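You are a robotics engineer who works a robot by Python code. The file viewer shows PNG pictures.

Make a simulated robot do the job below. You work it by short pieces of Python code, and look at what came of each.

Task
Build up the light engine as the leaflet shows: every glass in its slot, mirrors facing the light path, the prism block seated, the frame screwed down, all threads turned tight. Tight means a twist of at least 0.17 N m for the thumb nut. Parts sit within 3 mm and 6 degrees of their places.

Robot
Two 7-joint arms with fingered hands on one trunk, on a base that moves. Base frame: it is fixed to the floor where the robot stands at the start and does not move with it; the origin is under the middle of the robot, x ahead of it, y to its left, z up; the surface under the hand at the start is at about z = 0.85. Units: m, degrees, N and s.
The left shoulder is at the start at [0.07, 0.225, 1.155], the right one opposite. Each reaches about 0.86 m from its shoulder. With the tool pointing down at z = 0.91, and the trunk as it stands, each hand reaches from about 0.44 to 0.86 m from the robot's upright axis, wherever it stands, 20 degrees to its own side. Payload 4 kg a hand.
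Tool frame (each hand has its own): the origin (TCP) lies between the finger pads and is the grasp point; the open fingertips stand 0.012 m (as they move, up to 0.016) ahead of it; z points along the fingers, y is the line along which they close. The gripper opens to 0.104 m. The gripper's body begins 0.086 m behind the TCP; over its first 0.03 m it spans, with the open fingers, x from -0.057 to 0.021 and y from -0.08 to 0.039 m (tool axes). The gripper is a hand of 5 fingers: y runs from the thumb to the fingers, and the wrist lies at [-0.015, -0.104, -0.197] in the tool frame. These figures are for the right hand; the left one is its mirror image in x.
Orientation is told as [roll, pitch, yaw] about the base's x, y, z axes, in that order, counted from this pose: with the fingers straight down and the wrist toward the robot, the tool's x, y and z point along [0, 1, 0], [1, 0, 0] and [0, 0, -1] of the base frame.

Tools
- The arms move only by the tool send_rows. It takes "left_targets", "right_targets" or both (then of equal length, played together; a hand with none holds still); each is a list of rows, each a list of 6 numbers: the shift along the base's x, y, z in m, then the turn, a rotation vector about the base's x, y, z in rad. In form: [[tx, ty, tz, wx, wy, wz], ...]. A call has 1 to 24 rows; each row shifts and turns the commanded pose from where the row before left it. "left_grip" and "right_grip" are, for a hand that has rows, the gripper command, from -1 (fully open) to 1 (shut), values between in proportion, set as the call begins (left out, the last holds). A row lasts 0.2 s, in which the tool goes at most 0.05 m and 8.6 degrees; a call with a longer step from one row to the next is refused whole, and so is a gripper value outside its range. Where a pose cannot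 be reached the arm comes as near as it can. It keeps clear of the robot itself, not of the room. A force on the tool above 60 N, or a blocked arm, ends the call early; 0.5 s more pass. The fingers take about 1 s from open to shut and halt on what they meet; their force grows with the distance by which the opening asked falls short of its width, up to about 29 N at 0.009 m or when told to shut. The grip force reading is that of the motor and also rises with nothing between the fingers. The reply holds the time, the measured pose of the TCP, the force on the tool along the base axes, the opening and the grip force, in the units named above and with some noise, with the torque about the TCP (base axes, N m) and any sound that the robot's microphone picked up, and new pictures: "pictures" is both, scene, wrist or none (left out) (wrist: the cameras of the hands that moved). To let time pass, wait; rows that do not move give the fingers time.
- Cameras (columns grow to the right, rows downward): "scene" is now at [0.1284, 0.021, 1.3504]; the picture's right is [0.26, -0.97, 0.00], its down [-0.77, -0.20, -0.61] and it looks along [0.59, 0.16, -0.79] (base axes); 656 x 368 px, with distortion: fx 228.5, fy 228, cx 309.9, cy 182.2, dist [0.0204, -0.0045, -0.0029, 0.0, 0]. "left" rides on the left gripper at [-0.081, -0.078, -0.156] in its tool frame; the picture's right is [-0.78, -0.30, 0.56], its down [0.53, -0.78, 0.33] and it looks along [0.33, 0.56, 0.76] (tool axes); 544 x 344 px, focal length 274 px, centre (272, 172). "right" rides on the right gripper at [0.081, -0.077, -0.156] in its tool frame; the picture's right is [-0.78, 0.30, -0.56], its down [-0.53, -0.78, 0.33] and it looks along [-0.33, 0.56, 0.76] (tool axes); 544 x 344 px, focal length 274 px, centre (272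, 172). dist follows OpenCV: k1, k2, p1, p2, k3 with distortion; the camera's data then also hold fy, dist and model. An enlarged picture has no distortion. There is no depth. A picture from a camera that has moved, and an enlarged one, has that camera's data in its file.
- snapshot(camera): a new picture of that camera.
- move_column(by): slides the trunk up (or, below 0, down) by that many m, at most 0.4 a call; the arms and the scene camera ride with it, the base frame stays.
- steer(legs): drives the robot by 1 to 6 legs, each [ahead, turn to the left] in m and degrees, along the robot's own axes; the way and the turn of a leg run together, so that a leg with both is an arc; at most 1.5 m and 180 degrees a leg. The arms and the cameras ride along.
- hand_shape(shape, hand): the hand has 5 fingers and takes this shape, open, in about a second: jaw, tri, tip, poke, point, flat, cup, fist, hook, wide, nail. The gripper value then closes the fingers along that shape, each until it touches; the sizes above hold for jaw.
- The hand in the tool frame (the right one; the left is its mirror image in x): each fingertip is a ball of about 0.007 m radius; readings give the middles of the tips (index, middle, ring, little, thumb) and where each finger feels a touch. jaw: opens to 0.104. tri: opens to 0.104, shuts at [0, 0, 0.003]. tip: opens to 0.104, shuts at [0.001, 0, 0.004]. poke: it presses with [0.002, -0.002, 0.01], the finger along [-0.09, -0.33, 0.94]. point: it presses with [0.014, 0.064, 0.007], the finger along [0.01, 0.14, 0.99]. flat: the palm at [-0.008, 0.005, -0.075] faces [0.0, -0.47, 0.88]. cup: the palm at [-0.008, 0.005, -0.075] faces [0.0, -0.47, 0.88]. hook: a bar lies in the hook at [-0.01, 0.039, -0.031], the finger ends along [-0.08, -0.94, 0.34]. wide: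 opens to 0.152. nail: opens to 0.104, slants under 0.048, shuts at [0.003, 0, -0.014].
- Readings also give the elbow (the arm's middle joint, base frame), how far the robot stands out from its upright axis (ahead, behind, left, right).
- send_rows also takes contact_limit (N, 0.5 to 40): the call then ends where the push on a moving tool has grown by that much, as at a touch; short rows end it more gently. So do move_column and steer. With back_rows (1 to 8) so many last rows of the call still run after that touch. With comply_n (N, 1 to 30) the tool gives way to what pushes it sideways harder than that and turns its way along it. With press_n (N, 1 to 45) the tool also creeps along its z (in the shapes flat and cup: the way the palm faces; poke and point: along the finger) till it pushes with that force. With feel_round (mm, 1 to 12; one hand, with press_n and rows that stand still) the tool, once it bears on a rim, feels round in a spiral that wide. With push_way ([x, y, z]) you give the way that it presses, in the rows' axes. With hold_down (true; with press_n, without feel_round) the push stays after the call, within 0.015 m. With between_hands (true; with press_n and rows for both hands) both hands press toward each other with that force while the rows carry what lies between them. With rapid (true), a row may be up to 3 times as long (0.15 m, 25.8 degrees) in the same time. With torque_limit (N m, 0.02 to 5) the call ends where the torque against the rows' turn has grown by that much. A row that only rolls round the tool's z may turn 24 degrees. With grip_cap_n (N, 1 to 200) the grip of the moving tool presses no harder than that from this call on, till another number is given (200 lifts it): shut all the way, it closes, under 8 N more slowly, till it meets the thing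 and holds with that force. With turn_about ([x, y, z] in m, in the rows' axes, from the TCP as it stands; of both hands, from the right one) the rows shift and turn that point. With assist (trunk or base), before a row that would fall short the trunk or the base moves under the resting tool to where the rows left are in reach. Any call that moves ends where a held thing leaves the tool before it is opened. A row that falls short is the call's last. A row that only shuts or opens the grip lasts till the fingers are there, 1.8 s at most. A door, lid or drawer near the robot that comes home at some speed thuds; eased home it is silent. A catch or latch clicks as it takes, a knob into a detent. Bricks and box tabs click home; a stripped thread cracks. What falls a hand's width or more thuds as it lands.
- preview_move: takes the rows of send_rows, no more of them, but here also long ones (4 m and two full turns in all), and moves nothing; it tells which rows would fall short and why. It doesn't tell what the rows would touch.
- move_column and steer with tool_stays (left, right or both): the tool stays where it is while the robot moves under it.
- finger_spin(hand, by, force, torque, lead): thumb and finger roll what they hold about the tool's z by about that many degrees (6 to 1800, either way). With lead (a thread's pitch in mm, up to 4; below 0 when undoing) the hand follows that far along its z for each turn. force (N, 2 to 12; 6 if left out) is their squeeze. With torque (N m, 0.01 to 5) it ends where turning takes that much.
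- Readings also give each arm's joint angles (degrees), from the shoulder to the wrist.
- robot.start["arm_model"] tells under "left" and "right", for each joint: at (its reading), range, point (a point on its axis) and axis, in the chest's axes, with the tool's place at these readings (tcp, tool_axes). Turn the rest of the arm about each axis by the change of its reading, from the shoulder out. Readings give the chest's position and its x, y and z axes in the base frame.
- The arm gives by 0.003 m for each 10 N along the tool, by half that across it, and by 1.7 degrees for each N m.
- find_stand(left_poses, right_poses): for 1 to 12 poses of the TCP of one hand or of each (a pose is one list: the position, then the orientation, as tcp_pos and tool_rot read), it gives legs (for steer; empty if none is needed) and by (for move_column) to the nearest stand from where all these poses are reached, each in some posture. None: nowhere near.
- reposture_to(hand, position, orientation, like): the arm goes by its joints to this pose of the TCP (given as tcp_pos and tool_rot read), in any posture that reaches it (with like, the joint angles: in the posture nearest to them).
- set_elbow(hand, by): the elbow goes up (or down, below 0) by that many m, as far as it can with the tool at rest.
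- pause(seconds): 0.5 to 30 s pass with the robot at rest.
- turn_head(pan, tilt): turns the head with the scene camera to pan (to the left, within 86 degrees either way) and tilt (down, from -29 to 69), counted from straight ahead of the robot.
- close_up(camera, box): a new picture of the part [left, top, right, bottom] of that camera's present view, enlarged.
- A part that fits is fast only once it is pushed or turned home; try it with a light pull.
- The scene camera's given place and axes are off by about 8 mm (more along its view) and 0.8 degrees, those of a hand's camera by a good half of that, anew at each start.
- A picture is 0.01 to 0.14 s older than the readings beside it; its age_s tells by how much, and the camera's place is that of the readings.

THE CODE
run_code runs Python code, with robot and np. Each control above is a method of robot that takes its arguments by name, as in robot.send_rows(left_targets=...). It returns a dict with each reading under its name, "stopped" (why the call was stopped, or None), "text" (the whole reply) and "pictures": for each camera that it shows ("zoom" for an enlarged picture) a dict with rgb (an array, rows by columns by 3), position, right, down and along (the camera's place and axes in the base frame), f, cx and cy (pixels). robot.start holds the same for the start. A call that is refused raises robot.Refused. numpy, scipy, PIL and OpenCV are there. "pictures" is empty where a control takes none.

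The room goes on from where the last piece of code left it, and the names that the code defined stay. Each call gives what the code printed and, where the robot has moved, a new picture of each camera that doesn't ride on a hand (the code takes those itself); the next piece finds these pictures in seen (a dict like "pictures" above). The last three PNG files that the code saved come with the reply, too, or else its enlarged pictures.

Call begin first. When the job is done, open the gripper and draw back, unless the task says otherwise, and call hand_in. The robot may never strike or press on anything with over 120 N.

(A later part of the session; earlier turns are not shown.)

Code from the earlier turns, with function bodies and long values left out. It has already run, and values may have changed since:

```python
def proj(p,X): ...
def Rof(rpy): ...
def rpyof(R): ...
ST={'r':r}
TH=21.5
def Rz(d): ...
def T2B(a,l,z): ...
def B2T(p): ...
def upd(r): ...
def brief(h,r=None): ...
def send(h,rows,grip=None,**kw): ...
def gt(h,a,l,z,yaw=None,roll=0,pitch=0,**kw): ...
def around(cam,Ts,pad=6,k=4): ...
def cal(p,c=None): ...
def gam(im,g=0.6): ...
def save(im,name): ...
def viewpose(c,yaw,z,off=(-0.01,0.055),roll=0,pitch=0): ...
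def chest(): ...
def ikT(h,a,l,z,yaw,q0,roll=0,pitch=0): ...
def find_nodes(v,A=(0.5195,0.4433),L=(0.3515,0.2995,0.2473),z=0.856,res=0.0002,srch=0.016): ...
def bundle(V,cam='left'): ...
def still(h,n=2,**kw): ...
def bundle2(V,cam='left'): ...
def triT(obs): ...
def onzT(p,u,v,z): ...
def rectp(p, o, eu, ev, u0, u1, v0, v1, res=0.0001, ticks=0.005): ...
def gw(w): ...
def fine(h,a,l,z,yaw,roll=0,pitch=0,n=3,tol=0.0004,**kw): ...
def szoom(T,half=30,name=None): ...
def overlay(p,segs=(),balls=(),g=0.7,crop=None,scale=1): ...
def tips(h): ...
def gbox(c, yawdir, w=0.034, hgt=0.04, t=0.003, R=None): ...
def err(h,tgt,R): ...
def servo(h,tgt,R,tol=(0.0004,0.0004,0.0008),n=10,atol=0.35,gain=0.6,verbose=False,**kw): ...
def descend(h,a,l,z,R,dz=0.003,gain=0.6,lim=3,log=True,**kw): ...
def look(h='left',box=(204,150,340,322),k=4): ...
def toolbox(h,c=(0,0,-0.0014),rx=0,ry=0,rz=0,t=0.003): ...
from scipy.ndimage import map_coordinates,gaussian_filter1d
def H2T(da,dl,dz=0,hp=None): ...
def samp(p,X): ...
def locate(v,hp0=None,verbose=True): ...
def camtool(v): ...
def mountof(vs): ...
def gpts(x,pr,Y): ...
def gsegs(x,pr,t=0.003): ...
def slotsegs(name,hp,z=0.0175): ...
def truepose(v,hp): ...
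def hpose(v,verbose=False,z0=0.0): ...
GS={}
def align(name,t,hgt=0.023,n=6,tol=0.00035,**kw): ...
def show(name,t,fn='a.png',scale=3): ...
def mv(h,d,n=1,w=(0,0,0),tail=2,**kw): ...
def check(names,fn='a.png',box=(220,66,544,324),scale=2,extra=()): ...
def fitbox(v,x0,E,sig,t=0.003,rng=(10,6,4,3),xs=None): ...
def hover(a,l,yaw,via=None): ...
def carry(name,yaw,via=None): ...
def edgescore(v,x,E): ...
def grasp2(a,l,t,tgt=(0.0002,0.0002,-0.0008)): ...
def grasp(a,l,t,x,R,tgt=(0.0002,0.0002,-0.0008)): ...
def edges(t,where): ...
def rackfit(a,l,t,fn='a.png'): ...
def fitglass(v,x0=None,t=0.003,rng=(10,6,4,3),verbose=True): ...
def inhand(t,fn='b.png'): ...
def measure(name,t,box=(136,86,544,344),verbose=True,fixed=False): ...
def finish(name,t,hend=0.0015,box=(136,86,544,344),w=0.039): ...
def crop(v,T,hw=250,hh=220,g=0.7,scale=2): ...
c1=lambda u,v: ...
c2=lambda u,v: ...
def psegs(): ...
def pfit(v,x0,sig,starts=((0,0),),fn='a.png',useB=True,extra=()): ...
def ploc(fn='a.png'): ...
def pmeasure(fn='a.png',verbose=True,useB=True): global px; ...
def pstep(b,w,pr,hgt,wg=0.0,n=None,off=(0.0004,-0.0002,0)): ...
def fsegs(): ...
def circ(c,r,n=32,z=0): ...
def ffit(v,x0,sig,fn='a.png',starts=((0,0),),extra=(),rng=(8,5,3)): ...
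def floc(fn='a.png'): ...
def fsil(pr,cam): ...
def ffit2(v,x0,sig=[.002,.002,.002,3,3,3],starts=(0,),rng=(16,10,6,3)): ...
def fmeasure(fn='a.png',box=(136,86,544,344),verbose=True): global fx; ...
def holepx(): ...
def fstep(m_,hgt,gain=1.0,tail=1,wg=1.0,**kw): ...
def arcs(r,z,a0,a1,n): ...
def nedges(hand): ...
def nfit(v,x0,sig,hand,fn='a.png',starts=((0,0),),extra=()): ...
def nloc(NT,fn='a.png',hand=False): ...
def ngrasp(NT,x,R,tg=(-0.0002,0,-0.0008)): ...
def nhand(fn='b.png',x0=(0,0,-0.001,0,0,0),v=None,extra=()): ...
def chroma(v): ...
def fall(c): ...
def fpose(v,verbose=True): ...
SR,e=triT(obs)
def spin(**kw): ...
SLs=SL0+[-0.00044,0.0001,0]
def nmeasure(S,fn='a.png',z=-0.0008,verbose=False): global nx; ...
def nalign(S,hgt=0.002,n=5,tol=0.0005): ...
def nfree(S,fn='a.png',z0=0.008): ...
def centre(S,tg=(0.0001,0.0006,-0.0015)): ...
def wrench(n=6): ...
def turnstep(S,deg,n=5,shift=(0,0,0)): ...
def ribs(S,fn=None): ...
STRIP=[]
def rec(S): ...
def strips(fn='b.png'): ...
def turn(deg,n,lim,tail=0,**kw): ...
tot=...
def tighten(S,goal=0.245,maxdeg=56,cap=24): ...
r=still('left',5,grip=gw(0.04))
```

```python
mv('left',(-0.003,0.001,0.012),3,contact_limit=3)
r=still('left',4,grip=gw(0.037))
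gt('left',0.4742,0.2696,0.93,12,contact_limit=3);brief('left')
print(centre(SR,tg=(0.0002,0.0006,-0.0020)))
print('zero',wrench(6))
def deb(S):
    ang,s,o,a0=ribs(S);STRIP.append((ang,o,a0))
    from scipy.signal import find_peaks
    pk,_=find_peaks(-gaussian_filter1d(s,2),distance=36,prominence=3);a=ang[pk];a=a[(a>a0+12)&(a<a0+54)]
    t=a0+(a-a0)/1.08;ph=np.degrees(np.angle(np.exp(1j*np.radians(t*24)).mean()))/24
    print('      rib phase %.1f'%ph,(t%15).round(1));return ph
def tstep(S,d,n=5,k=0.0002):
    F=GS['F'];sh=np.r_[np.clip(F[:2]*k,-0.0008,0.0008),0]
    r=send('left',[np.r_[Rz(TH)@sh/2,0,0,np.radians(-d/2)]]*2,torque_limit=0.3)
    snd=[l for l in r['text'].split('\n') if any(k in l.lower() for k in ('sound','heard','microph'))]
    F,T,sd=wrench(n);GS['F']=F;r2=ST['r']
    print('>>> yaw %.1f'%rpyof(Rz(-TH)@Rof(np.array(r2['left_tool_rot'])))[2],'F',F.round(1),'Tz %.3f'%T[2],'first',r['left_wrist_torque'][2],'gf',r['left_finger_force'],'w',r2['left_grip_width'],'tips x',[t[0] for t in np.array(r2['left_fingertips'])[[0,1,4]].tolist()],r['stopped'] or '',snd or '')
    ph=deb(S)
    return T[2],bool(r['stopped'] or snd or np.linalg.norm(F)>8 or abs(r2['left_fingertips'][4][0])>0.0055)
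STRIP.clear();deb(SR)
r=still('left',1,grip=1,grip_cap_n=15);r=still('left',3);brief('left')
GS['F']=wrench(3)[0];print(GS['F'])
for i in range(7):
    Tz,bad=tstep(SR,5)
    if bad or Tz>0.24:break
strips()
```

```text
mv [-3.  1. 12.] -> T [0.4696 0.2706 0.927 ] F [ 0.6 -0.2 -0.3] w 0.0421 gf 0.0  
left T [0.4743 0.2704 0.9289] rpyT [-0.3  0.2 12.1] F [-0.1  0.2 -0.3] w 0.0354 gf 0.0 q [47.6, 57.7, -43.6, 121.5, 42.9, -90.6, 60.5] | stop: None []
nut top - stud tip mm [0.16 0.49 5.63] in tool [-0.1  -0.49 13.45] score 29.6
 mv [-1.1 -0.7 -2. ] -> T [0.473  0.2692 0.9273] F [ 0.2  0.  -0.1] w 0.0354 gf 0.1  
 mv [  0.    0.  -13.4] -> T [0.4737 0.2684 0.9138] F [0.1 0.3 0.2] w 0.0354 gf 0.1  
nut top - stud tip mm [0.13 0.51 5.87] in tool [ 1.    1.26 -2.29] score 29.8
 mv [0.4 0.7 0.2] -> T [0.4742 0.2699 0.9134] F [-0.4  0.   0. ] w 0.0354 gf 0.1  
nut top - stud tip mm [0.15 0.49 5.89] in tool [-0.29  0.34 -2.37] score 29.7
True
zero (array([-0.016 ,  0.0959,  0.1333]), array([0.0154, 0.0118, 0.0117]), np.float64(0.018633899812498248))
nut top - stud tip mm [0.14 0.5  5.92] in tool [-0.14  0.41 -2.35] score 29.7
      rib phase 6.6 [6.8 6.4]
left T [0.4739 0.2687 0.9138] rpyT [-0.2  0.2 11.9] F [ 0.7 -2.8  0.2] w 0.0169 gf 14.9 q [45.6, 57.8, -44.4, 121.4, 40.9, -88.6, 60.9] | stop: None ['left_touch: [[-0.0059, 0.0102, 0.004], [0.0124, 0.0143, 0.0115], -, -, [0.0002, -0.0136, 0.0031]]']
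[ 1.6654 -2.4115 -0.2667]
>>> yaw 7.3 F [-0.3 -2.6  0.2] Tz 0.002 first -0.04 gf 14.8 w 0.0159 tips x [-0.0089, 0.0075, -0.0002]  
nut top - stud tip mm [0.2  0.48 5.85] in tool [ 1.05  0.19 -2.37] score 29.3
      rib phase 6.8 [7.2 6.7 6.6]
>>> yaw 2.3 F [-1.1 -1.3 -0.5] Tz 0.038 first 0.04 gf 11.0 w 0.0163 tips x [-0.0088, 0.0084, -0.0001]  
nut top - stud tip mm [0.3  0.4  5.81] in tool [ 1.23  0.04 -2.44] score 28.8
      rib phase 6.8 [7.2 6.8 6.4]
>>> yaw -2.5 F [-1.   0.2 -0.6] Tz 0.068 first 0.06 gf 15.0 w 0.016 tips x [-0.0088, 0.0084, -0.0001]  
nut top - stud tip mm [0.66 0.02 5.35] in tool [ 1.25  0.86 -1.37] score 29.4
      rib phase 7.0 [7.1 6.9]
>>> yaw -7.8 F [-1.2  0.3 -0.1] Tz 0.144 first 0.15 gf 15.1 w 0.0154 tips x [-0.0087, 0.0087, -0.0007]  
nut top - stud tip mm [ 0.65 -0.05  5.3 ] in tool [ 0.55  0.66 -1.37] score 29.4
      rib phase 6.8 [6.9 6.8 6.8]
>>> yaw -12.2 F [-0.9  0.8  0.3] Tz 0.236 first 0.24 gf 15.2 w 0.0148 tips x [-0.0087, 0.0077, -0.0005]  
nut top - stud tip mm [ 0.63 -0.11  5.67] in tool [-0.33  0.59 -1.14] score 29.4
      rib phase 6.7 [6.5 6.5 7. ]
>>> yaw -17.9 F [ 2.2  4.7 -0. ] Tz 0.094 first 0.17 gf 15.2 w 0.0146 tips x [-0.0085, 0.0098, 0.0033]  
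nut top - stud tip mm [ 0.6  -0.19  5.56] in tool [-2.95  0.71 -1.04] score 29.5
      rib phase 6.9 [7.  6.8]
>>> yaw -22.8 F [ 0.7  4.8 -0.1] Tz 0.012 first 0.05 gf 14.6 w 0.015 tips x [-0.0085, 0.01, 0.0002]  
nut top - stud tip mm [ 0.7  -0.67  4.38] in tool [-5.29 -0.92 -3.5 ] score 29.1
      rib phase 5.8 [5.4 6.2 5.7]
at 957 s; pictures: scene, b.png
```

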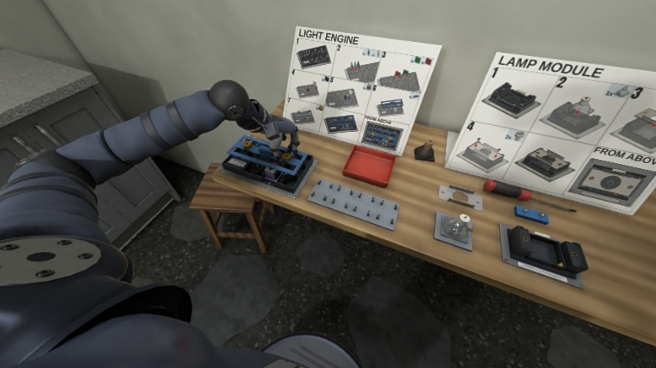

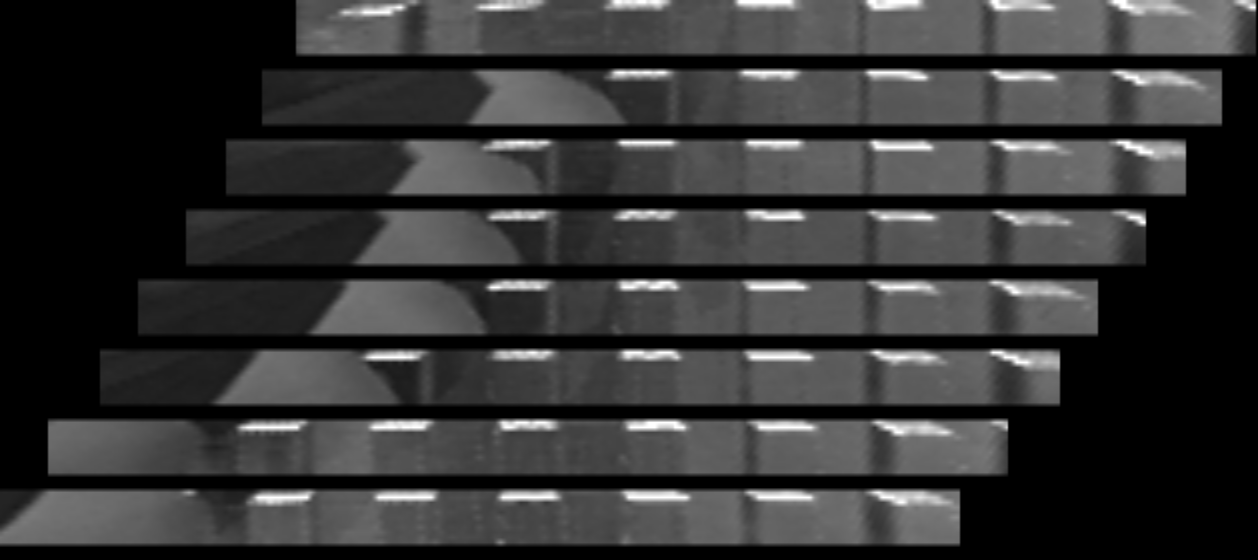

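```python
r=still('left',5,grip=gw(0.04));brief('left')
mv('left',(0,0,0.05),6,contact_limit=4)
r=still('left',3,grip=gw(0.037))
gt('left',0.4742,0.3980,0.965,15)
gt('left',0.4742,0.3980,0.926,15,contact_limit=3);brief('left')
print(centre(SLs,tg=(0.0002,0.0006,-0.0015)))
print('zero',wrench(6))
STRIP.clear();deb(SLs)
r=still('left',1,grip=1,grip_cap_n=15);r=still('left',3);brief('left')
GS['F']=wrench(3)[0];print(GS['F']);Tz=0
for i in range(9):
    Tz,bad=tstep(SLs,5 if Tz<0.14 else 3,n=6)
    if bad or Tz>0.215:break
strips()
```

```text
left T [0.4758 0.2727 0.9159] rpyT [  0.    0.2 -22.8] F [-0.  -0.3 -0.4] w 0.0402 gf 0.1 q [44.0, 65.4, -41.8, 115.2, 63.8, -66.8, 20.2] | stop: None []
 mv [ 0.  0. 50.] -> T [0.4746 0.2707 0.9643] F [ 0.2 -0.2 -0.3] w 0.0402 gf 0.0  
left T [0.4744 0.3987 0.9245] rpyT [ 0.  -0.2 14.8] F [-0.5 -0.8  0.4] w 0.0378 gf 0.0 q [39.1, 76.5, -38.2, 114.4, 52.7, -71.3, 51.6] | stop: None []
nut top - stud tip mm [0.33 0.38 5.  ] in tool [0.09 2.19 9.63] score 28.7
 mv [ 1.6  0.4 -2. ] -> T [0.476  0.3999 0.9223] F [-0.4 -0.3  0.1] w 0.0378 gf 0.1  
 mv [ 0.   0.  -9.1] -> T [0.4764 0.399  0.9143] F [-0.1 -0.2  0.2] w 0.0378 gf 0.0  
nut top - stud tip mm [-0.13  0.64  5.77] in tool [-1.05 -1.48 -2.69] score 28.3
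 mv [-1.4 -1.4  0.9] -> T [0.4741 0.398  0.9145] F [-0.3 -0.3 -0.4] w 0.0378 gf 0.0  
nut top - stud tip mm [-0.13  0.65  5.87] in tool [-0.65  0.43 -1.89] score 29.2
 mv [ 0.  -0.7  0.3] -> T [0.475  0.3976 0.9165] F [-0.  -0.6  0.2] w 0.0378 gf 0.0  
nut top - stud tip mm [-0.09  0.62  5.81] in tool [ 0.24  0.17 -0.83] score 28.5
True
zero (array([-0.1729, -0.0752, -0.3833]), array([-0.0124,  0.0049,  0.0167]), np.float64(0.014907119849998597))
nut top - stud tip mm [-0.08  0.61  5.76] in tool [ 0.35  0.2  -0.88] score 28.7
      rib phase -4.3 [10.6 10.7]
left T [0.475  0.3971 0.9164] rpyT [ 0.  -0.2 14.8] F [ 0.6 -2.  -0.3] w 0.0168 gf 14.5 q [38.3, 76.0, -38.7, 114.0, 51.5, -70.5, 52.1] | stop: None ['left_touch: [[-0.0059, 0.0089, 0.0037], [0.007, 0.0099, 0.0046], -, -, [0.0014, -0.0137, 0.0029]]']
[ 0.8186 -1.4689 -0.0667]
>>> yaw 10.2 F [-0.1 -1.3  0.2] Tz 0.033 first 0.04 gf 15.1 w 0.0179 tips x [-0.0092, 0.0095, 0.0008]  
nut top - stud tip mm [0.34 0.37 5.29] in tool [ 1.27  0.6  -0.06] score 29.6
      rib phase -4.2 [11.  11.  10.6]
>>> yaw 4.9 F [-0.3  0.6  0. ] Tz 0.058 first 0.08 gf 15.1 w 0.0165 tips x [-0.009, 0.009, -0.0002]  
nut top - stud tip mm [-0.02  0.67  5.61] in tool [ 0.25 -0.04 -1.31] score 29.3
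      rib phase -4.1 [11.  10.8]
>>> yaw 0.5 F [-0.5  0.1 -0.2] Tz 0.092 first 0.08 gf 15.8 w 0.0159 tips x [-0.009, 0.009, -0.0011]  
nut top - stud tip mm [0.13 0.57 5.74] in tool [ 0.21  0.2  -0.26] score 29.5
      rib phase -4.4 [10.7 10.6]
>>> yaw -4.8 F [-0.5  0.7  0.2] Tz 0.133 first 0.16 gf 14.6 w 0.0162 tips x [-0.009, 0.009, -0.0003]  
nut top - stud tip mm [0.46 0.22 5.42] in tool [ 0.21  0.73 -0.09] score 29.5
      rib phase -5.1 [ 9.1 10.3 10.1]
>>> yaw -9.7 F [1.5 2.  0.5] Tz 0.177 first 0.19 gf 15.6 w 0.0158 tips x [-0.009, 0.0072, -0.0003]  
nut top - stud tip mm [-0.01  0.85  5.7 ] in tool [-0.63 -0.02 -1.67] score 29.7
      rib phase 7.1 [6.1 7.6 7.6]
>>> yaw -12.5 F [-0.4  0.8  0.4] Tz 0.195 first 0.19 gf 14.8 w 0.0158 tips x [-0.009, 0.0072, -0.0003]  
nut top - stud tip mm [0.08 0.74 5.65] in tool [-0.78 -0.09 -1.53] score 29.3
      rib phase 6.7 [6.8 6.7 6.5]
>>> yaw -16.0 F [1.3 4.1 1.1] Tz 0.025 first 0.07 gf 15.6 w 0.0156 tips x [-0.0101, 0.0095, 0.0025]  
nut top - stud tip mm [0.23 0.53 5.63] in tool [-2.74 -0.1  -1.06] score 29.7
      rib phase 7.3 [11.5  7.4  7.2  3.1]
>>> yaw -21.0 F [1.6 3.5 0.7] Tz -0.052 first -0.02 gf 15.0 w 0.0165 tips x [-0.0075, 0.0098, -0.0002]  
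nut top - stud tip mm [0.02 1.07 5.52] in tool [-4.29 -0.93 -2.82] score 29.2
      rib phase 7.1 [7.3 6.8]
>>> yaw -25.8 F [3.  3.1 0.7] Tz 0.010 first -0.01 gf 15.1 w 0.0158 tips x [-0.0078, 0.0089, -0.0006]  
nut top - stud tip mm [-0.06  1.56  5.27] in tool [-5.26 -1.28 -3.88] score 28.7
      rib phase 6.4 [6.6 6.8 6. ]
at 1001 s; pictures: scene, b.png
```

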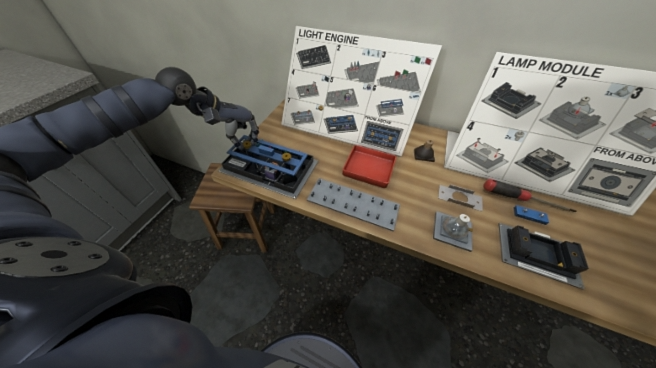

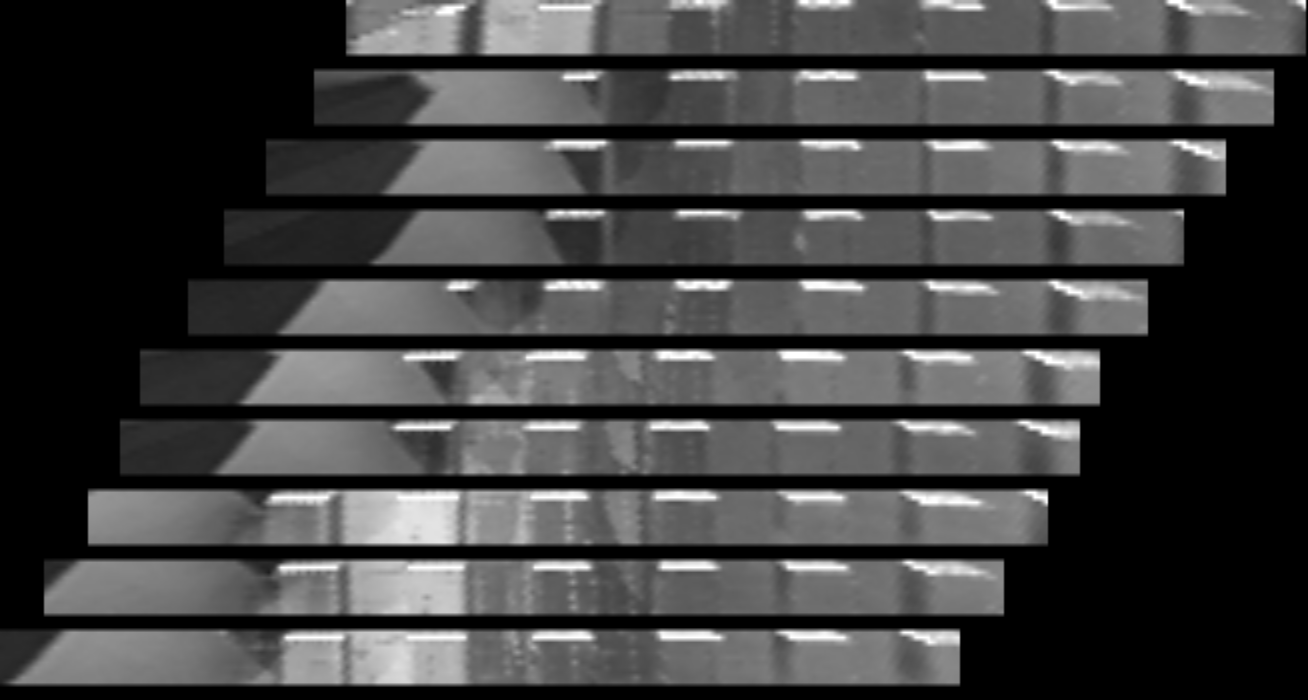

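```python
def deb(S):
    top,xt,R=nfree(S,None,z0=0.0056);v=GS['v'];q=cal(v);im=v['rgb'].astype(float)[...,:2].mean(2);GS['xt']=xt;GS['R']=R
    cam=B2T(q['position']);a0=np.degrees(np.arctan2(*(cam-top)[[1,0]]))
    ang=a0+np.arange(-60,60,0.25);out=[]
    for z in np.arange(0.0015,0.007,0.0005):
        P=[T2B(top[0]+0.0117*np.cos(np.radians(t)),top[1]+0.0117*np.sin(np.radians(t)),top[2]-z) for t in ang]
        uv=proj(q,np.array(P))-0.5;out.append(map_coordinates(im,[uv[:,1],uv[:,0]],order=1))
    s=np.mean(out,0);s=s-gaussian_filter1d(s,20);STRIP.append((ang,np.array(out),a0))
    from scipy.signal import find_peaks
    pk,_=find_peaks(-gaussian_filter1d(s,2),distance=36,prominence=3);a=ang[pk];a=a[(a>a0+12)&(a<a0+54)]
    t=a0+(a-a0)/1.08;ph=np.degrees(np.angle(np.exp(1j*np.radians(t*24)).mean()))/24%15
    print('      rib phase %.1f'%ph,(t%15).round(1));return ph
def tstep(S,d,n=5,xb=0.0008):
    R=GS['R'];ex=np.clip(0.5*(GS['xt'][0]-xb),-0.0008,0.0008);Fy=(Rz(TH)@GS['F'])@R[:,1]
    sh=R[:,0]*ex+R[:,1]*np.clip(Fy*0.00015,-0.0005,0.0005);sh[2]=0
    r=send('left',[np.r_[sh/2,0,0,np.radians(-d/2)]]*2,torque_limit=0.32)
    snd=[l for l in r['text'].split('\n') if any(k in l.lower() for k in ('sound','heard','microph'))]
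    F,T,sd=wrench(n);GS['F']=F;r2=ST['r']
    print('>>> yaw %.1f'%rpyof(Rz(-TH)@Rof(np.array(r2['left_tool_rot'])))[2],'F',F.round(1),'Tz %.3f'%T[2],'first',r['left_wrist_torque'][2],'gf',r['left_finger_force'],'w',r2['left_grip_width'],'tips x',[t[0] for t in np.array(r2['left_fingertips'])[[0,1,4]].tolist()],r['stopped'] or '',snd or '')
    ph=deb(S)
    return T[2],bool(r['stopped'] or snd or np.linalg.norm(F)>8 or abs(r2['left_fingertips'][4][0])>0.0055 or GS['xt'][0]<-0.0022)
def attempt(S,cap,goal,yaw=18,N=12,xb=0.0008,z=0.9145):
    r=still('left',5,grip=gw(0.039))
    gt('left',S[0]+0.001,S[1]+0.0005,z,yaw,contact_limit=3);brief('left')
    print(centre(S,tg=(xb*0.6,0.0006,-0.0018)))
    print('zero',wrench(8))
    STRIP.clear();deb(S)
    r=still('left',1,grip=1,grip_cap_n=cap);r=still('left',3);brief('left')
    GS['F']=wrench(3)[0];print(GS['F']);deb(S);Tz=0
    for i in range(N):
        Tz,bad=tstep(S,6 if Tz<0.14 else 4,n=6,xb=xb)
        if bad or Tz>goal:break
    strips()
attempt(SLs,22,0.245)
```

```text
left T [0.4755 0.3964 0.9159] rpyT [ 0.   0.2 17.6] F [0.1 0.7 0.1] w 0.0399 gf 0.1 q [38.1, 74.7, -37.8, 114.2, 50.1, -73.3, 54.7] | stop: None []
nut top - stud tip mm [-0.16  0.63  5.8 ] in tool [ 1.68  0.25 -0.17] score 28.1
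 mv [-0.6  0.8 -1.3] -> T [0.4729 0.3984 0.9136] F [ 0.1 -0.3 -0.1] w 0.0399 gf 0.1  
nut top - stud tip mm [-0.22  0.67  5.83] in tool [-0.06  1.27 -2.55] score 28.4
 mv [ 0.6 -0.2  0.6] -> T [0.473  0.396  0.9146] F [0.  0.2 0. ] w 0.0399 gf 0.1  
nut top - stud tip mm [-0.14  0.62  5.85] in tool [ 0.81  0.16 -1.8 ] score 28.4
True
zero (array([ 0.0215, -0.1159, -0.2375]), array([-0.0083, -0.0075,  0.0212]), np.float64(0.03179524335494226))
nut top - stud tip mm [-0.15  0.62  5.91] in tool [ 0.65  0.4  -1.9 ] score 28.5
      rib phase 7.4 [7.8 7.1 7.2]
left T [0.4749 0.3956 0.9139] rpyT [-0.2  0.  17.5] F [ 0.7 -3.9 -0.2] w 0.0162 gf 21.8 q [37.8, 74.8, -37.8, 114.2, 50.0, -73.0, 54.9] | stop: None ['left_touch: [[-0.0067, 0.0089, 0.004], [0.0073, 0.0106, 0.0033], -, -, [0.0009, -0.0122, 0.0025]]']
[ 0.017  -3.2311 -0.1   ]
nut top - stud tip mm [-0.16  0.63  5.69] in tool [ 2.01  0.86 -1.97] score 29.3
      rib phase 7.5 [7.8 7.6 7.2]
>>> yaw 11.9 F [ 0.3 -3.8  0.3] Tz 0.020 first 0.0 gf 22.0 w 0.0156 tips x [-0.0103, 0.0085, -0.0012]  
nut top - stud tip mm [0.23 0.44 5.45] in tool [ 2.02  1.14 -0.94] score 29.0
      rib phase 7.7 [7.6 7.9]
>>> yaw 6.0 F [ 0.3 -5.  -0.1] Tz 0.117 first 0.13 gf 22.0 w 0.015 tips x [-0.0104, 0.0084, -0.0018]  
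nut top - stud tip mm [0.04 0.6  5.55] in tool [ 1.31  0.67 -1.75] score 29.4
      rib phase 6.7 [7.4 7.  5.8]
>>> yaw -0.3 F [ 2.5 -4.4 -0. ] Tz 0.178 first 0.22 gf 22.3 w 0.0098 tips x [-0.0088, 0.0076, 0.0113]  
nut top - stud tip mm [0.17 0.53 5.65] in tool [-2.38 -2.88 -0.81] score 20.7
      rib phase 6.7 [6.8 6.6]
at 1021 s; pictures: scene, b.png
```

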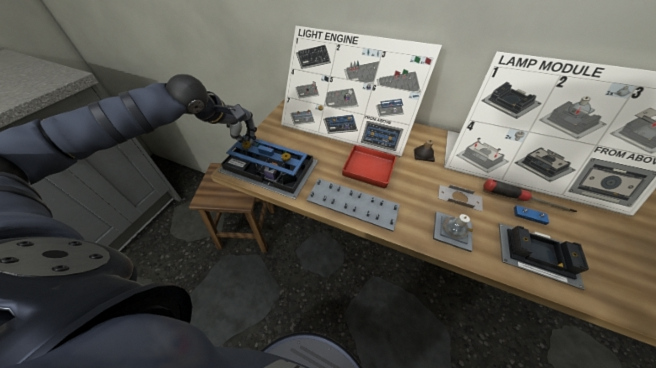

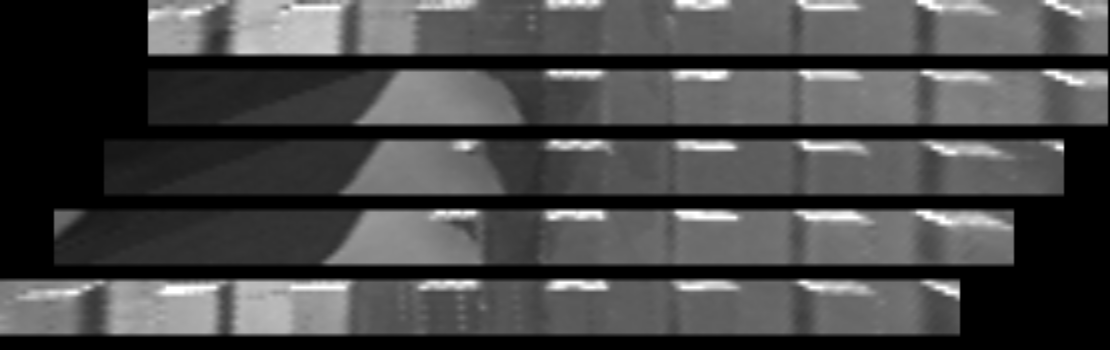

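```python
r=still('left',5,grip=gw(0.045));brief('left');print(r['left_fingertips']);print(wrench(3));deb(SLs)
def quick(S,cap,deg,n,lim=0.27,yaw=18,xb=0.0008,z=0.9145,nread=3):
    r=still('left',4,grip=gw(0.039))
    gt('left',S[0]+0.001,S[1]+0.0005,z,yaw,contact_limit=3);brief('left')
    if not centre(S,tg=(xb,0.0006,-0.0018)):print('centre not converged')
    STRIP.clear();p0=deb(S)
    r=still('left',1,grip=1,grip_cap_n=cap);brief('left');print(r['time'])
    r=send('left',[[0,0,0,0,0,np.radians(-deg/n)]]*n,torque_limit=lim)
    L=[r]+[still('left',1) for i in range(nread)]
    r=still('left',1,grip=gw(0.042))
    for q in L: print(q['time'],'yaw %.1f'%rpyof(Rz(-TH)@Rof(np.array(q['left_tool_rot'])))[2],'Tz',q['left_wrist_torque'][2],'F',B2T(q['left_ft_force']).round(1),'gf',q['left_finger_force'],'w',q['left_grip_width'],'tips x',np.array(q['left_fingertips'])[[0,1,4],0],q['stopped'] or '',[l for l in q['text'].split('\n') if any(k in l.lower() for k in ('sound','heard','microph'))] or '')
    still('left',2);brief('left');p1=deb(S);print('phase change (clockwise, mod 15): %.1f'%((p0-p1)%15));strips()
quick(SLs,24,36,4)
```

```text
left T [0.4771 0.4003 0.9158] rpyT [-0.2 -0.2 -0.4] F [0.2 0.1 0.1] w 0.045 gf 0.1 q [36.2, 79.0, -37.1, 110.4, 62.8, -60.2, 32.2] | stop: None []
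[[-0.0092, 0.0289, 0.0037], [0.0084, 0.0283, 0.0039], [0.0249, -0.0064, -0.0554], [0.0355, -0.0085, -0.0626], [-0.0013, -0.0309, 0.0039]]
(array([-0.2791,  0.11  , -0.4   ]), array([ 0.0154,  0.0118, -0.0233]), np.float64(0.024944382578492942))
nut top - stud tip mm [0.41 0.28 5.58] in tool [-2.01 -0.92  1.04] score 28.3
      rib phase 6.0 [7.2 7.2 2.9]
left T [0.4702 0.397  0.9139] rpyT [-0.1  0.3 18.3] F [-0.4  0.9  2.6] w 0.0393 gf 0.0 q [37.2, 75.1, -37.3, 114.9, 49.9, -73.7, 55.7] | stop: None ['left_touch: [-, -, -, -, [0.0004, -0.03, 0.0122]]']
nut top - stud tip mm [-0.08  0.59  5.87] in tool [ 0.57  4.63 -1.57] score 29.0
 mv [ 3.1  0.8 -0.2] -> T [0.4723 0.3978 0.9139] F [-0.7  0.5  2.8] w 0.0395 gf 0.0  
nut top - stud tip mm [-0.18  0.64  5.87] in tool [-0.05  1.95 -1.75] score 28.7
 mv [ 1.2 -0.3 -0.1] -> T [0.4748 0.3961 0.9136] F [0.1 0.2 0. ] w 0.039 gf 0.1  
nut top - stud tip mm [-0.21  0.64  5.87] in tool [ 1.33  0.48 -3.58] score 28.0
 mv [-0.2  0.4  1.4] -> T [0.4741 0.3968 0.9133] F [-0.1  0.2 -0.2] w 0.0389 gf 0.0  
nut top - stud tip mm [-0.22  0.65  5.95] in tool [ 1.03 -0.39 -2.26] score 28.1
 mv [-0.8 -0.1  0.4] -> T [0.4741 0.397  0.9132] F [ 0.6 -0.2 -0.1] w 0.0389 gf 0.0  
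nut top - stud tip mm [-0.2   0.64  5.98] in tool [ 0.93 -0.32 -2.34] score 28.1
 mv [-0.7 -0.1  0.4] -> T [0.4749 0.3958 0.915 ] F [-0.   0.2  0.2] w 0.0389 gf 0.1  
centre not converged
nut top - stud tip mm [-0.16  0.62  5.8 ] in tool [ 1.16  0.7  -1.24] score 28.0
      rib phase 6.8 [7.1 6.7 6.5]
left T [0.4733 0.3959 0.9144] rpyT [-0.1  0.2 18. ] F [ 1.5 -3.2  0.5] w 0.0159 gf 20.2 q [37.5, 74.6, -37.3, 114.4, 49.8, -73.8, 55.2] | stop: None ['left_touch: [[-0.0056, 0.0107, 0.0042], [0.008, 0.0118, 0.0033], -, -, [0.0001, -0.0111, 0.0018]]']
1033.2
1034.7 yaw -17.6 Tz 0.22 F [ 0.1 -2.8  0.2] gf 23.8 w 0.0149 tips x [-0.0076  0.0108 -0.0079]  
1035.1 yaw -17.6 Tz 0.19 F [-1.9 -3.   0.3] gf 23.9 w 0.0149 tips x [-0.0076  0.0099 -0.0064]  
1035.7 yaw -17.9 Tz 0.16 F [ -5.3 -10.9  -0.3] gf 23.7 w 0.0143 tips x [-0.008   0.0085 -0.0005]  
1036.2 yaw -17.9 Tz 0.13 F [ -6.9 -11.6  -0.1] gf 24.1 w 0.0143 tips x [-0.0086  0.0085 -0.0005]  
left T [0.4724 0.3912 0.9152] rpyT [ -0.    0.4 -17.9] F [4.6 1.  3. ] w 0.0412 gf 0.1 q [35.6, 79.3, -36.1, 106.3, 77.7, -56.0, 6.7] | stop: None ['left_touch: [-, -, -, -, [-0.0028, -0.0309, 0.0116]]']
nut top - stud tip mm [0.01 0.91 5.66] in tool [ 4.78  0.05 -2.81] score 27.4
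      rib phase 3.9 [3.9 3.9 3.8]
phase change (clockwise, mod 15): 2.9
at 1039 s; pictures: scene, b.png
```

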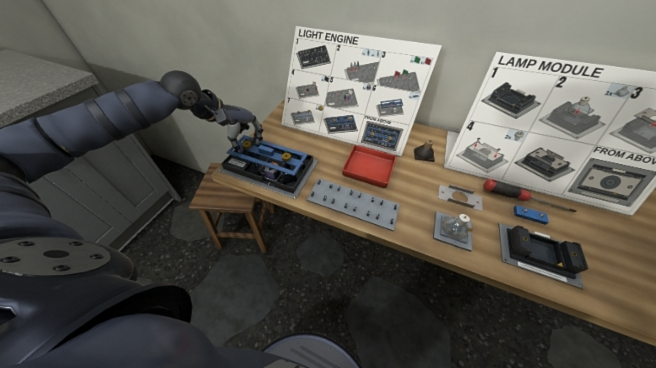

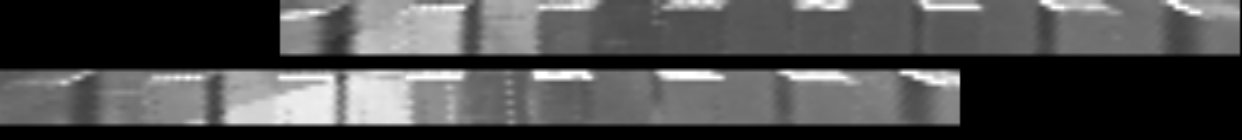

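```python
mv('left',(0,0.002,0.004),2);
def quick(S,cap,deg,n,lim=0.28,yaw=25,xb=0.0004,z=0.9175,nread=2,sh=(0,0.0015,0)):
    r=still('left',3,grip=gw(0.037))
    gt('left',S[0]+0.001,S[1]+0.0005,z,yaw,contact_limit=3);brief('left')
    if not centre(S,tg=(xb,0.0006,-0.0010)):print('centre not converged')
    STRIP.clear();p0=deb(S)
    r=still('left',1,grip=1,grip_cap_n=cap);brief('left');print(r['time'])
    r=send('left',[np.r_[Rz(TH)@np.array(sh)/n,0,0,np.radians(-deg/n)]]*n,torque_limit=lim)
    L=[r]+[still('left',1) for i in range(nread)]
    r=still('left',1,grip=gw(0.036))
    for q in L: print(q['time'],'yaw %.1f'%rpyof(Rz(-TH)@Rof(np.array(q['left_tool_rot'])))[2],'Tz',q['left_wrist_torque'][2],'F',B2T(q['left_ft_force']).round(1),'gf',q['left_finger_force'],'w',q['left_grip_width'],'tips x',np.array(q['left_fingertips'])[[0,1,4],0],q['stopped'] or '',[l for l in q['text'].split('\n') if any(k in l.lower() for k in ('sound','heard','microph'))] or '')
    still('left',2);brief('left');p1=deb(S);print('phase change (clockwise, mod 15): %.1f'%((p0-p1)%15));strips()
quick(SLs,24,48,6)
```

```text
mv [0. 2. 4.] -> T [0.4741 0.4    0.918 ] F [ 0.2  0.1 -0.5] w 0.0421 gf 0.1  
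left T [0.474  0.3962 0.9189] rpyT [-0.1 -0.4 25. ] F [-0.1  0.   0.1] w 0.0354 gf 0.1 q [38.0, 72.3, -36.7, 115.4, 45.8, -79.9, 62.0] | stop: None []
nut top - stud tip mm [-0.14  0.56  5.89] in tool [1.07 1.37 2.25] score 29.1
 mv [ 0.3  0.8 -2.6] -> T [0.4745 0.3972 0.9156] F [ 0.2 -0.  -0.4] w 0.0354 gf 0.0  
nut top - stud tip mm [-0.15  0.57  5.86] in tool [ 0.3   1.01 -0.09] score 28.5
 mv [ 0.3  0.1 -0.7] -> T [0.4749 0.3973 0.9154] F [ 0.1 -0.1 -0.2] w 0.0354 gf 0.0  
nut top - stud tip mm [-0.17  0.57  5.9 ] in tool [ 0.6   0.44 -0.61] score 28.6
nut top - stud tip mm [-0.16  0.57  5.89] in tool [ 0.61  0.45 -0.59] score 28.7
      rib phase 3.8 [3.8 3.8]
left T [0.4736 0.3966 0.9153] rpyT [ 0.  -0.4 24.7] F [-1.7 -1.9 -0.4] w 0.0148 gf 23.6 q [37.7, 72.2, -36.8, 115.1, 45.6, -79.5, 61.8] | stop: None ['left_touch: [[-0.0059, 0.0101, 0.004], [0.0079, 0.0103, 0.0025], -, -, [0.0016, -0.0127, 0.0025]]']
1045.5
1047.6 yaw -23.3 Tz 0.08 F [ -7.9 -11.    0.3] gf 23.7 w 0.0137 tips x [-0.0085  0.0102 -0.0044]  
1048.2 yaw -23.4 Tz 0.15 F [ -7.6 -12.6   0.2] gf 23.6 w 0.0138 tips x [-0.0083  0.0102 -0.0035]  
1048.5 yaw -23.3 Tz 0.19 F [ -7.3 -13.   -0.3] gf 24.6 w 0.0137 tips x [-0.0073  0.0084 -0.0035]  
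left T [0.4732 0.3933 0.914 ] rpyT [ -0.1  -0.3 -23.3] F [0.6 0.3 0.3] w 0.0382 gf 0.2 q [34.4, 79.3, -34.9, 104.4, 82.8, -54.8, -2.1] | stop: None []
nut top - stud tip mm [-0.25  1.75  5.34] in tool [ 2.67 -1.42 -5.78] score 27.1
      rib phase 2.5 [2.8 2.2]
phase change (clockwise, mod 15): 1.3
at 1051 s; pictures: scene, b.png
```

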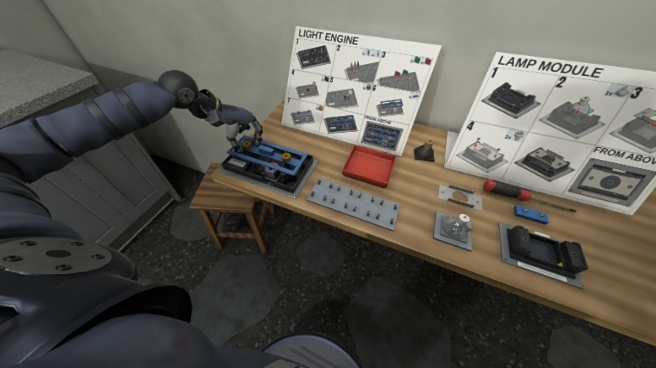

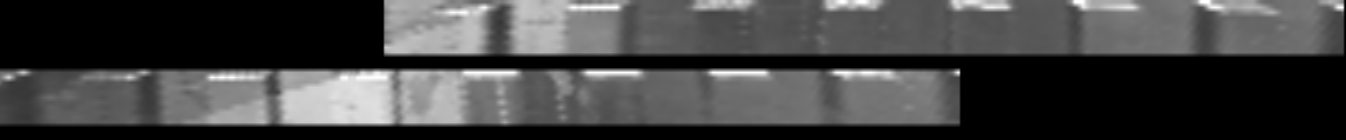

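```python
mv('left',(0,0.002,0.05),6,contact_limit=4)
gt('left',0.4742,0.3980,0.975,10)
r=upd(robot.hand_shape(shape='tip',hand='left'))
r=still('left',4,grip=gw(0.034),grip_cap_n=200)
gt('left',0.4742,0.3980,0.926,10,contact_limit=3);brief('left')
print(centre(SLs,tg=(0.0002,0.0003,-0.0014)))
STRIP.clear();p0=deb(SLs)
nfree(SLs,'a.png',z0=0.0056)
r=spin(by=14,force=12)
brief('left');p1=deb(SLs);print('change',(p0-p1)%15)
nfree(SLs,'c.png',z0=0.0056);strips()
```

```text
mv [ 0.  2. 50.] -> T [0.474  0.4002 0.9658] F [0.1 0.1 0. ] w 0.0382 gf 0.1  
left T [0.4741 0.3985 0.9248] rpyT [0.2 0.1 9.9] F [ 0.4 -0.6  0.3] w 0.0347 gf 0.0 q [36.8, 76.9, -35.5, 113.5, 55.5, -69.0, 45.3] | stop: None []
nut top - stud tip mm [0.31 0.39 5.25] in tool [-0.12  1.81  9.85] score 28.2
 mv [ 1.4  0.  -2. ] -> T [0.4751 0.3985 0.9225] F [-1.1 -0.8  0.2] w 0.0347 gf 0.1  
 mv [ 0.   0.  -9.3] -> T [0.4747 0.3976 0.9145] F [ 0.1 -0.1 -0.1] w 0.0347 gf 0.1  
nut top - stud tip mm [0.42 0.32 5.18] in tool [ 0.71  0.52 -0.72] score 26.9
 mv [ 0.1  0.4 -0.5] -> T [0.4745 0.3966 0.9119] F [-0.5 -0.   0.3] w 0.0347 gf 0.1  
nut top - stud tip mm [0.35 0.37 5.49] in tool [ 0.78  0.39 -1.78] score 26.8
 mv [-0.   0.5  0.3] -> T [0.477  0.3981 0.9141] F [-0.1  0.  -0.1] w 0.0347 gf 0.0  
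nut top - stud tip mm [0.43 0.32 5.23] in tool [-0.21  0.43 -1.16] score 26.6
True
nut top - stud tip mm [0.42 0.32 5.27] in tool [-0.21  0.43 -1.17] score 26.7
      rib phase 3.9 [3.9 3.9]
nut top - stud tip mm [0.41 0.32 5.24] in tool [-0.21  0.42 -1.16] score 26.5
time: 1070.0 | left_tcp_pos: [0.2983, 0.5453, 0.9139] | left_tool_rot: [0.2, 0.1, 31.4] | left_ft_force: [0.0, 0.2, 0.8] | left_mean force: [-0.31, 0.39, 0.3] | left_wrist_torque: [0.02, 0.0, 0.04] | left_grip_width: 0.0302 | left_finger_force: 0.1 | fingers rolled: 14.0 | strokes: 1 | stopped: None
left T [0.4774 0.398  0.9139] rpyT [0.2 0.1 9.9] F [0.1 0.2 0.8] w 0.0302 gf 0.1 q [35.7, 76.3, -36.0, 112.8, 54.3, -67.6, 45.5] | stop: None ['fingers rolled: 14.0']
nut top - stud tip mm [0.4  0.33 5.2 ] in tool [-0.08  0.1  -1.32] score 27.0
      rib phase 3.9 [4.  3.8]
change 0.011482890801653767
nut top - stud tip mm [0.41 0.33 5.17] in tool [-0.03  0.13 -1.24] score 27.0
at 1070 s; pictures: scene, a.png, c.png, b.png
```

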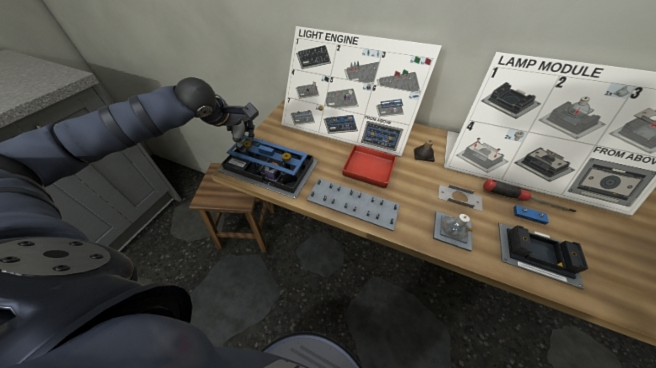

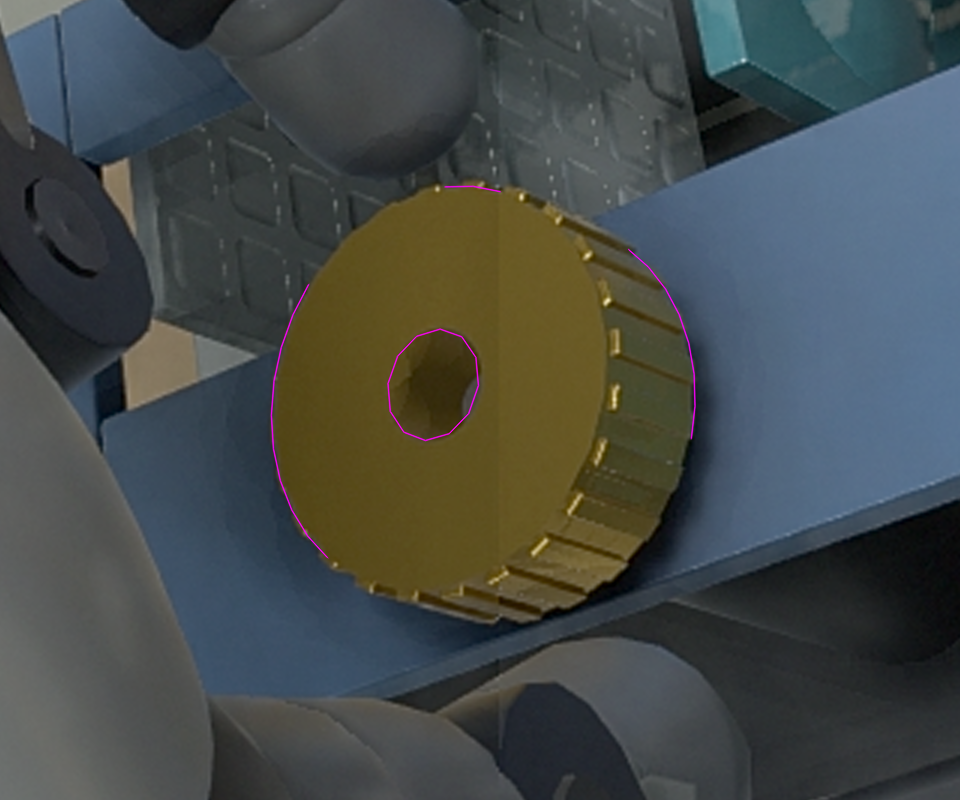

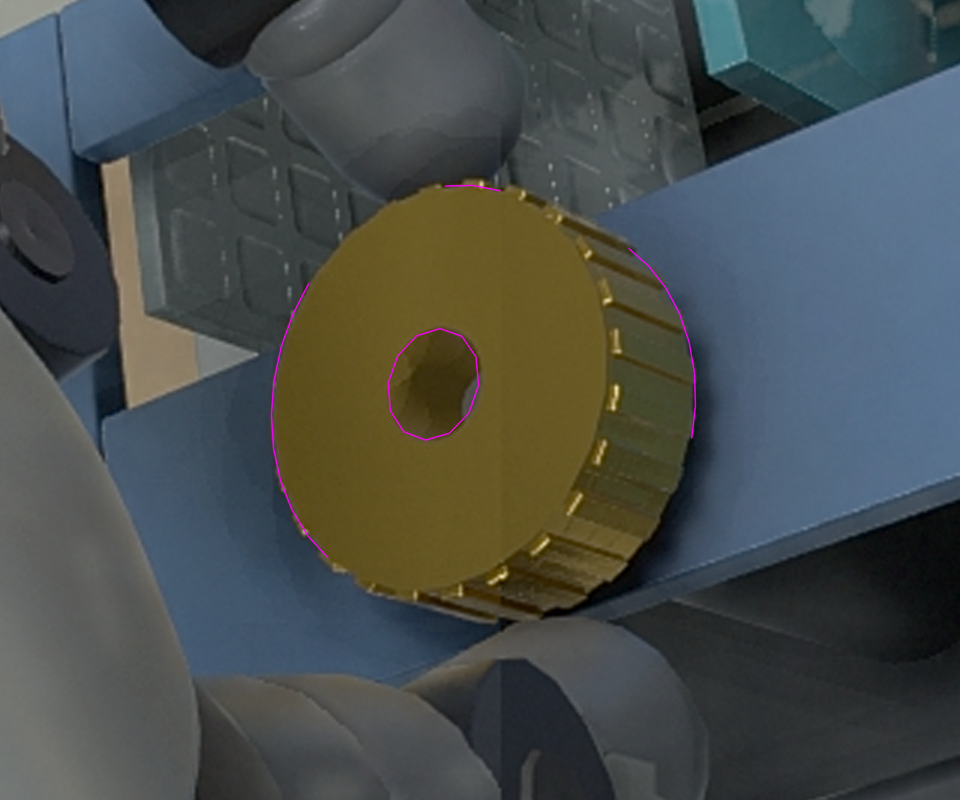

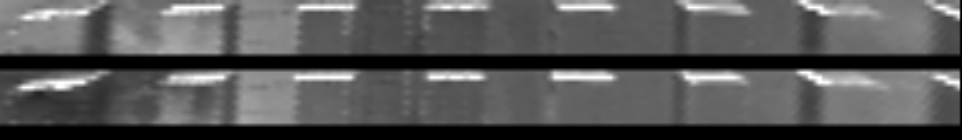

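```python
p0=p1
r=spin(by=70,force=12)
brief('left');p1=deb(SLs);print('change',(p0-p1)%15)
nfree(SLs,'c.png',z0=0.0056);strips()
```

```text
time: 1081.5 | left_tcp_pos: [0.2983, 0.5454, 0.9139] | left_tool_rot: [0.2, 0.1, 31.4] | left_ft_force: [0.3, 0.7, -0.7] | left_mean force: [-1.41, 0.7, 0.13] | left_wrist_torque: [0.0, 0.0, 0.02] | left_grip_width: 0.0302 | left_finger_force: 0.0 | fingers rolled: 75.0 | strokes: 4 | stopped: None
left T [0.4774 0.3981 0.9139] rpyT [0.2 0.1 9.9] F [ 0.5  0.5 -0.7] w 0.0302 gf 0.0 q [35.7, 76.4, -36.0, 112.9, 54.3, -67.6, 45.5] | stop: None ['fingers rolled: 75.0']
nut top - stud tip mm [0.41 0.33 5.16] in tool [-0.13  0.06 -1.32] score 26.8
      rib phase 2.9 [2.9 2.9]
change 0.9916882582143556
nut top - stud tip mm [0.4  0.33 5.16] in tool [-0.14  0.05 -1.33] score 26.6
at 1082 s; pictures: scene, c.png, b.png
```

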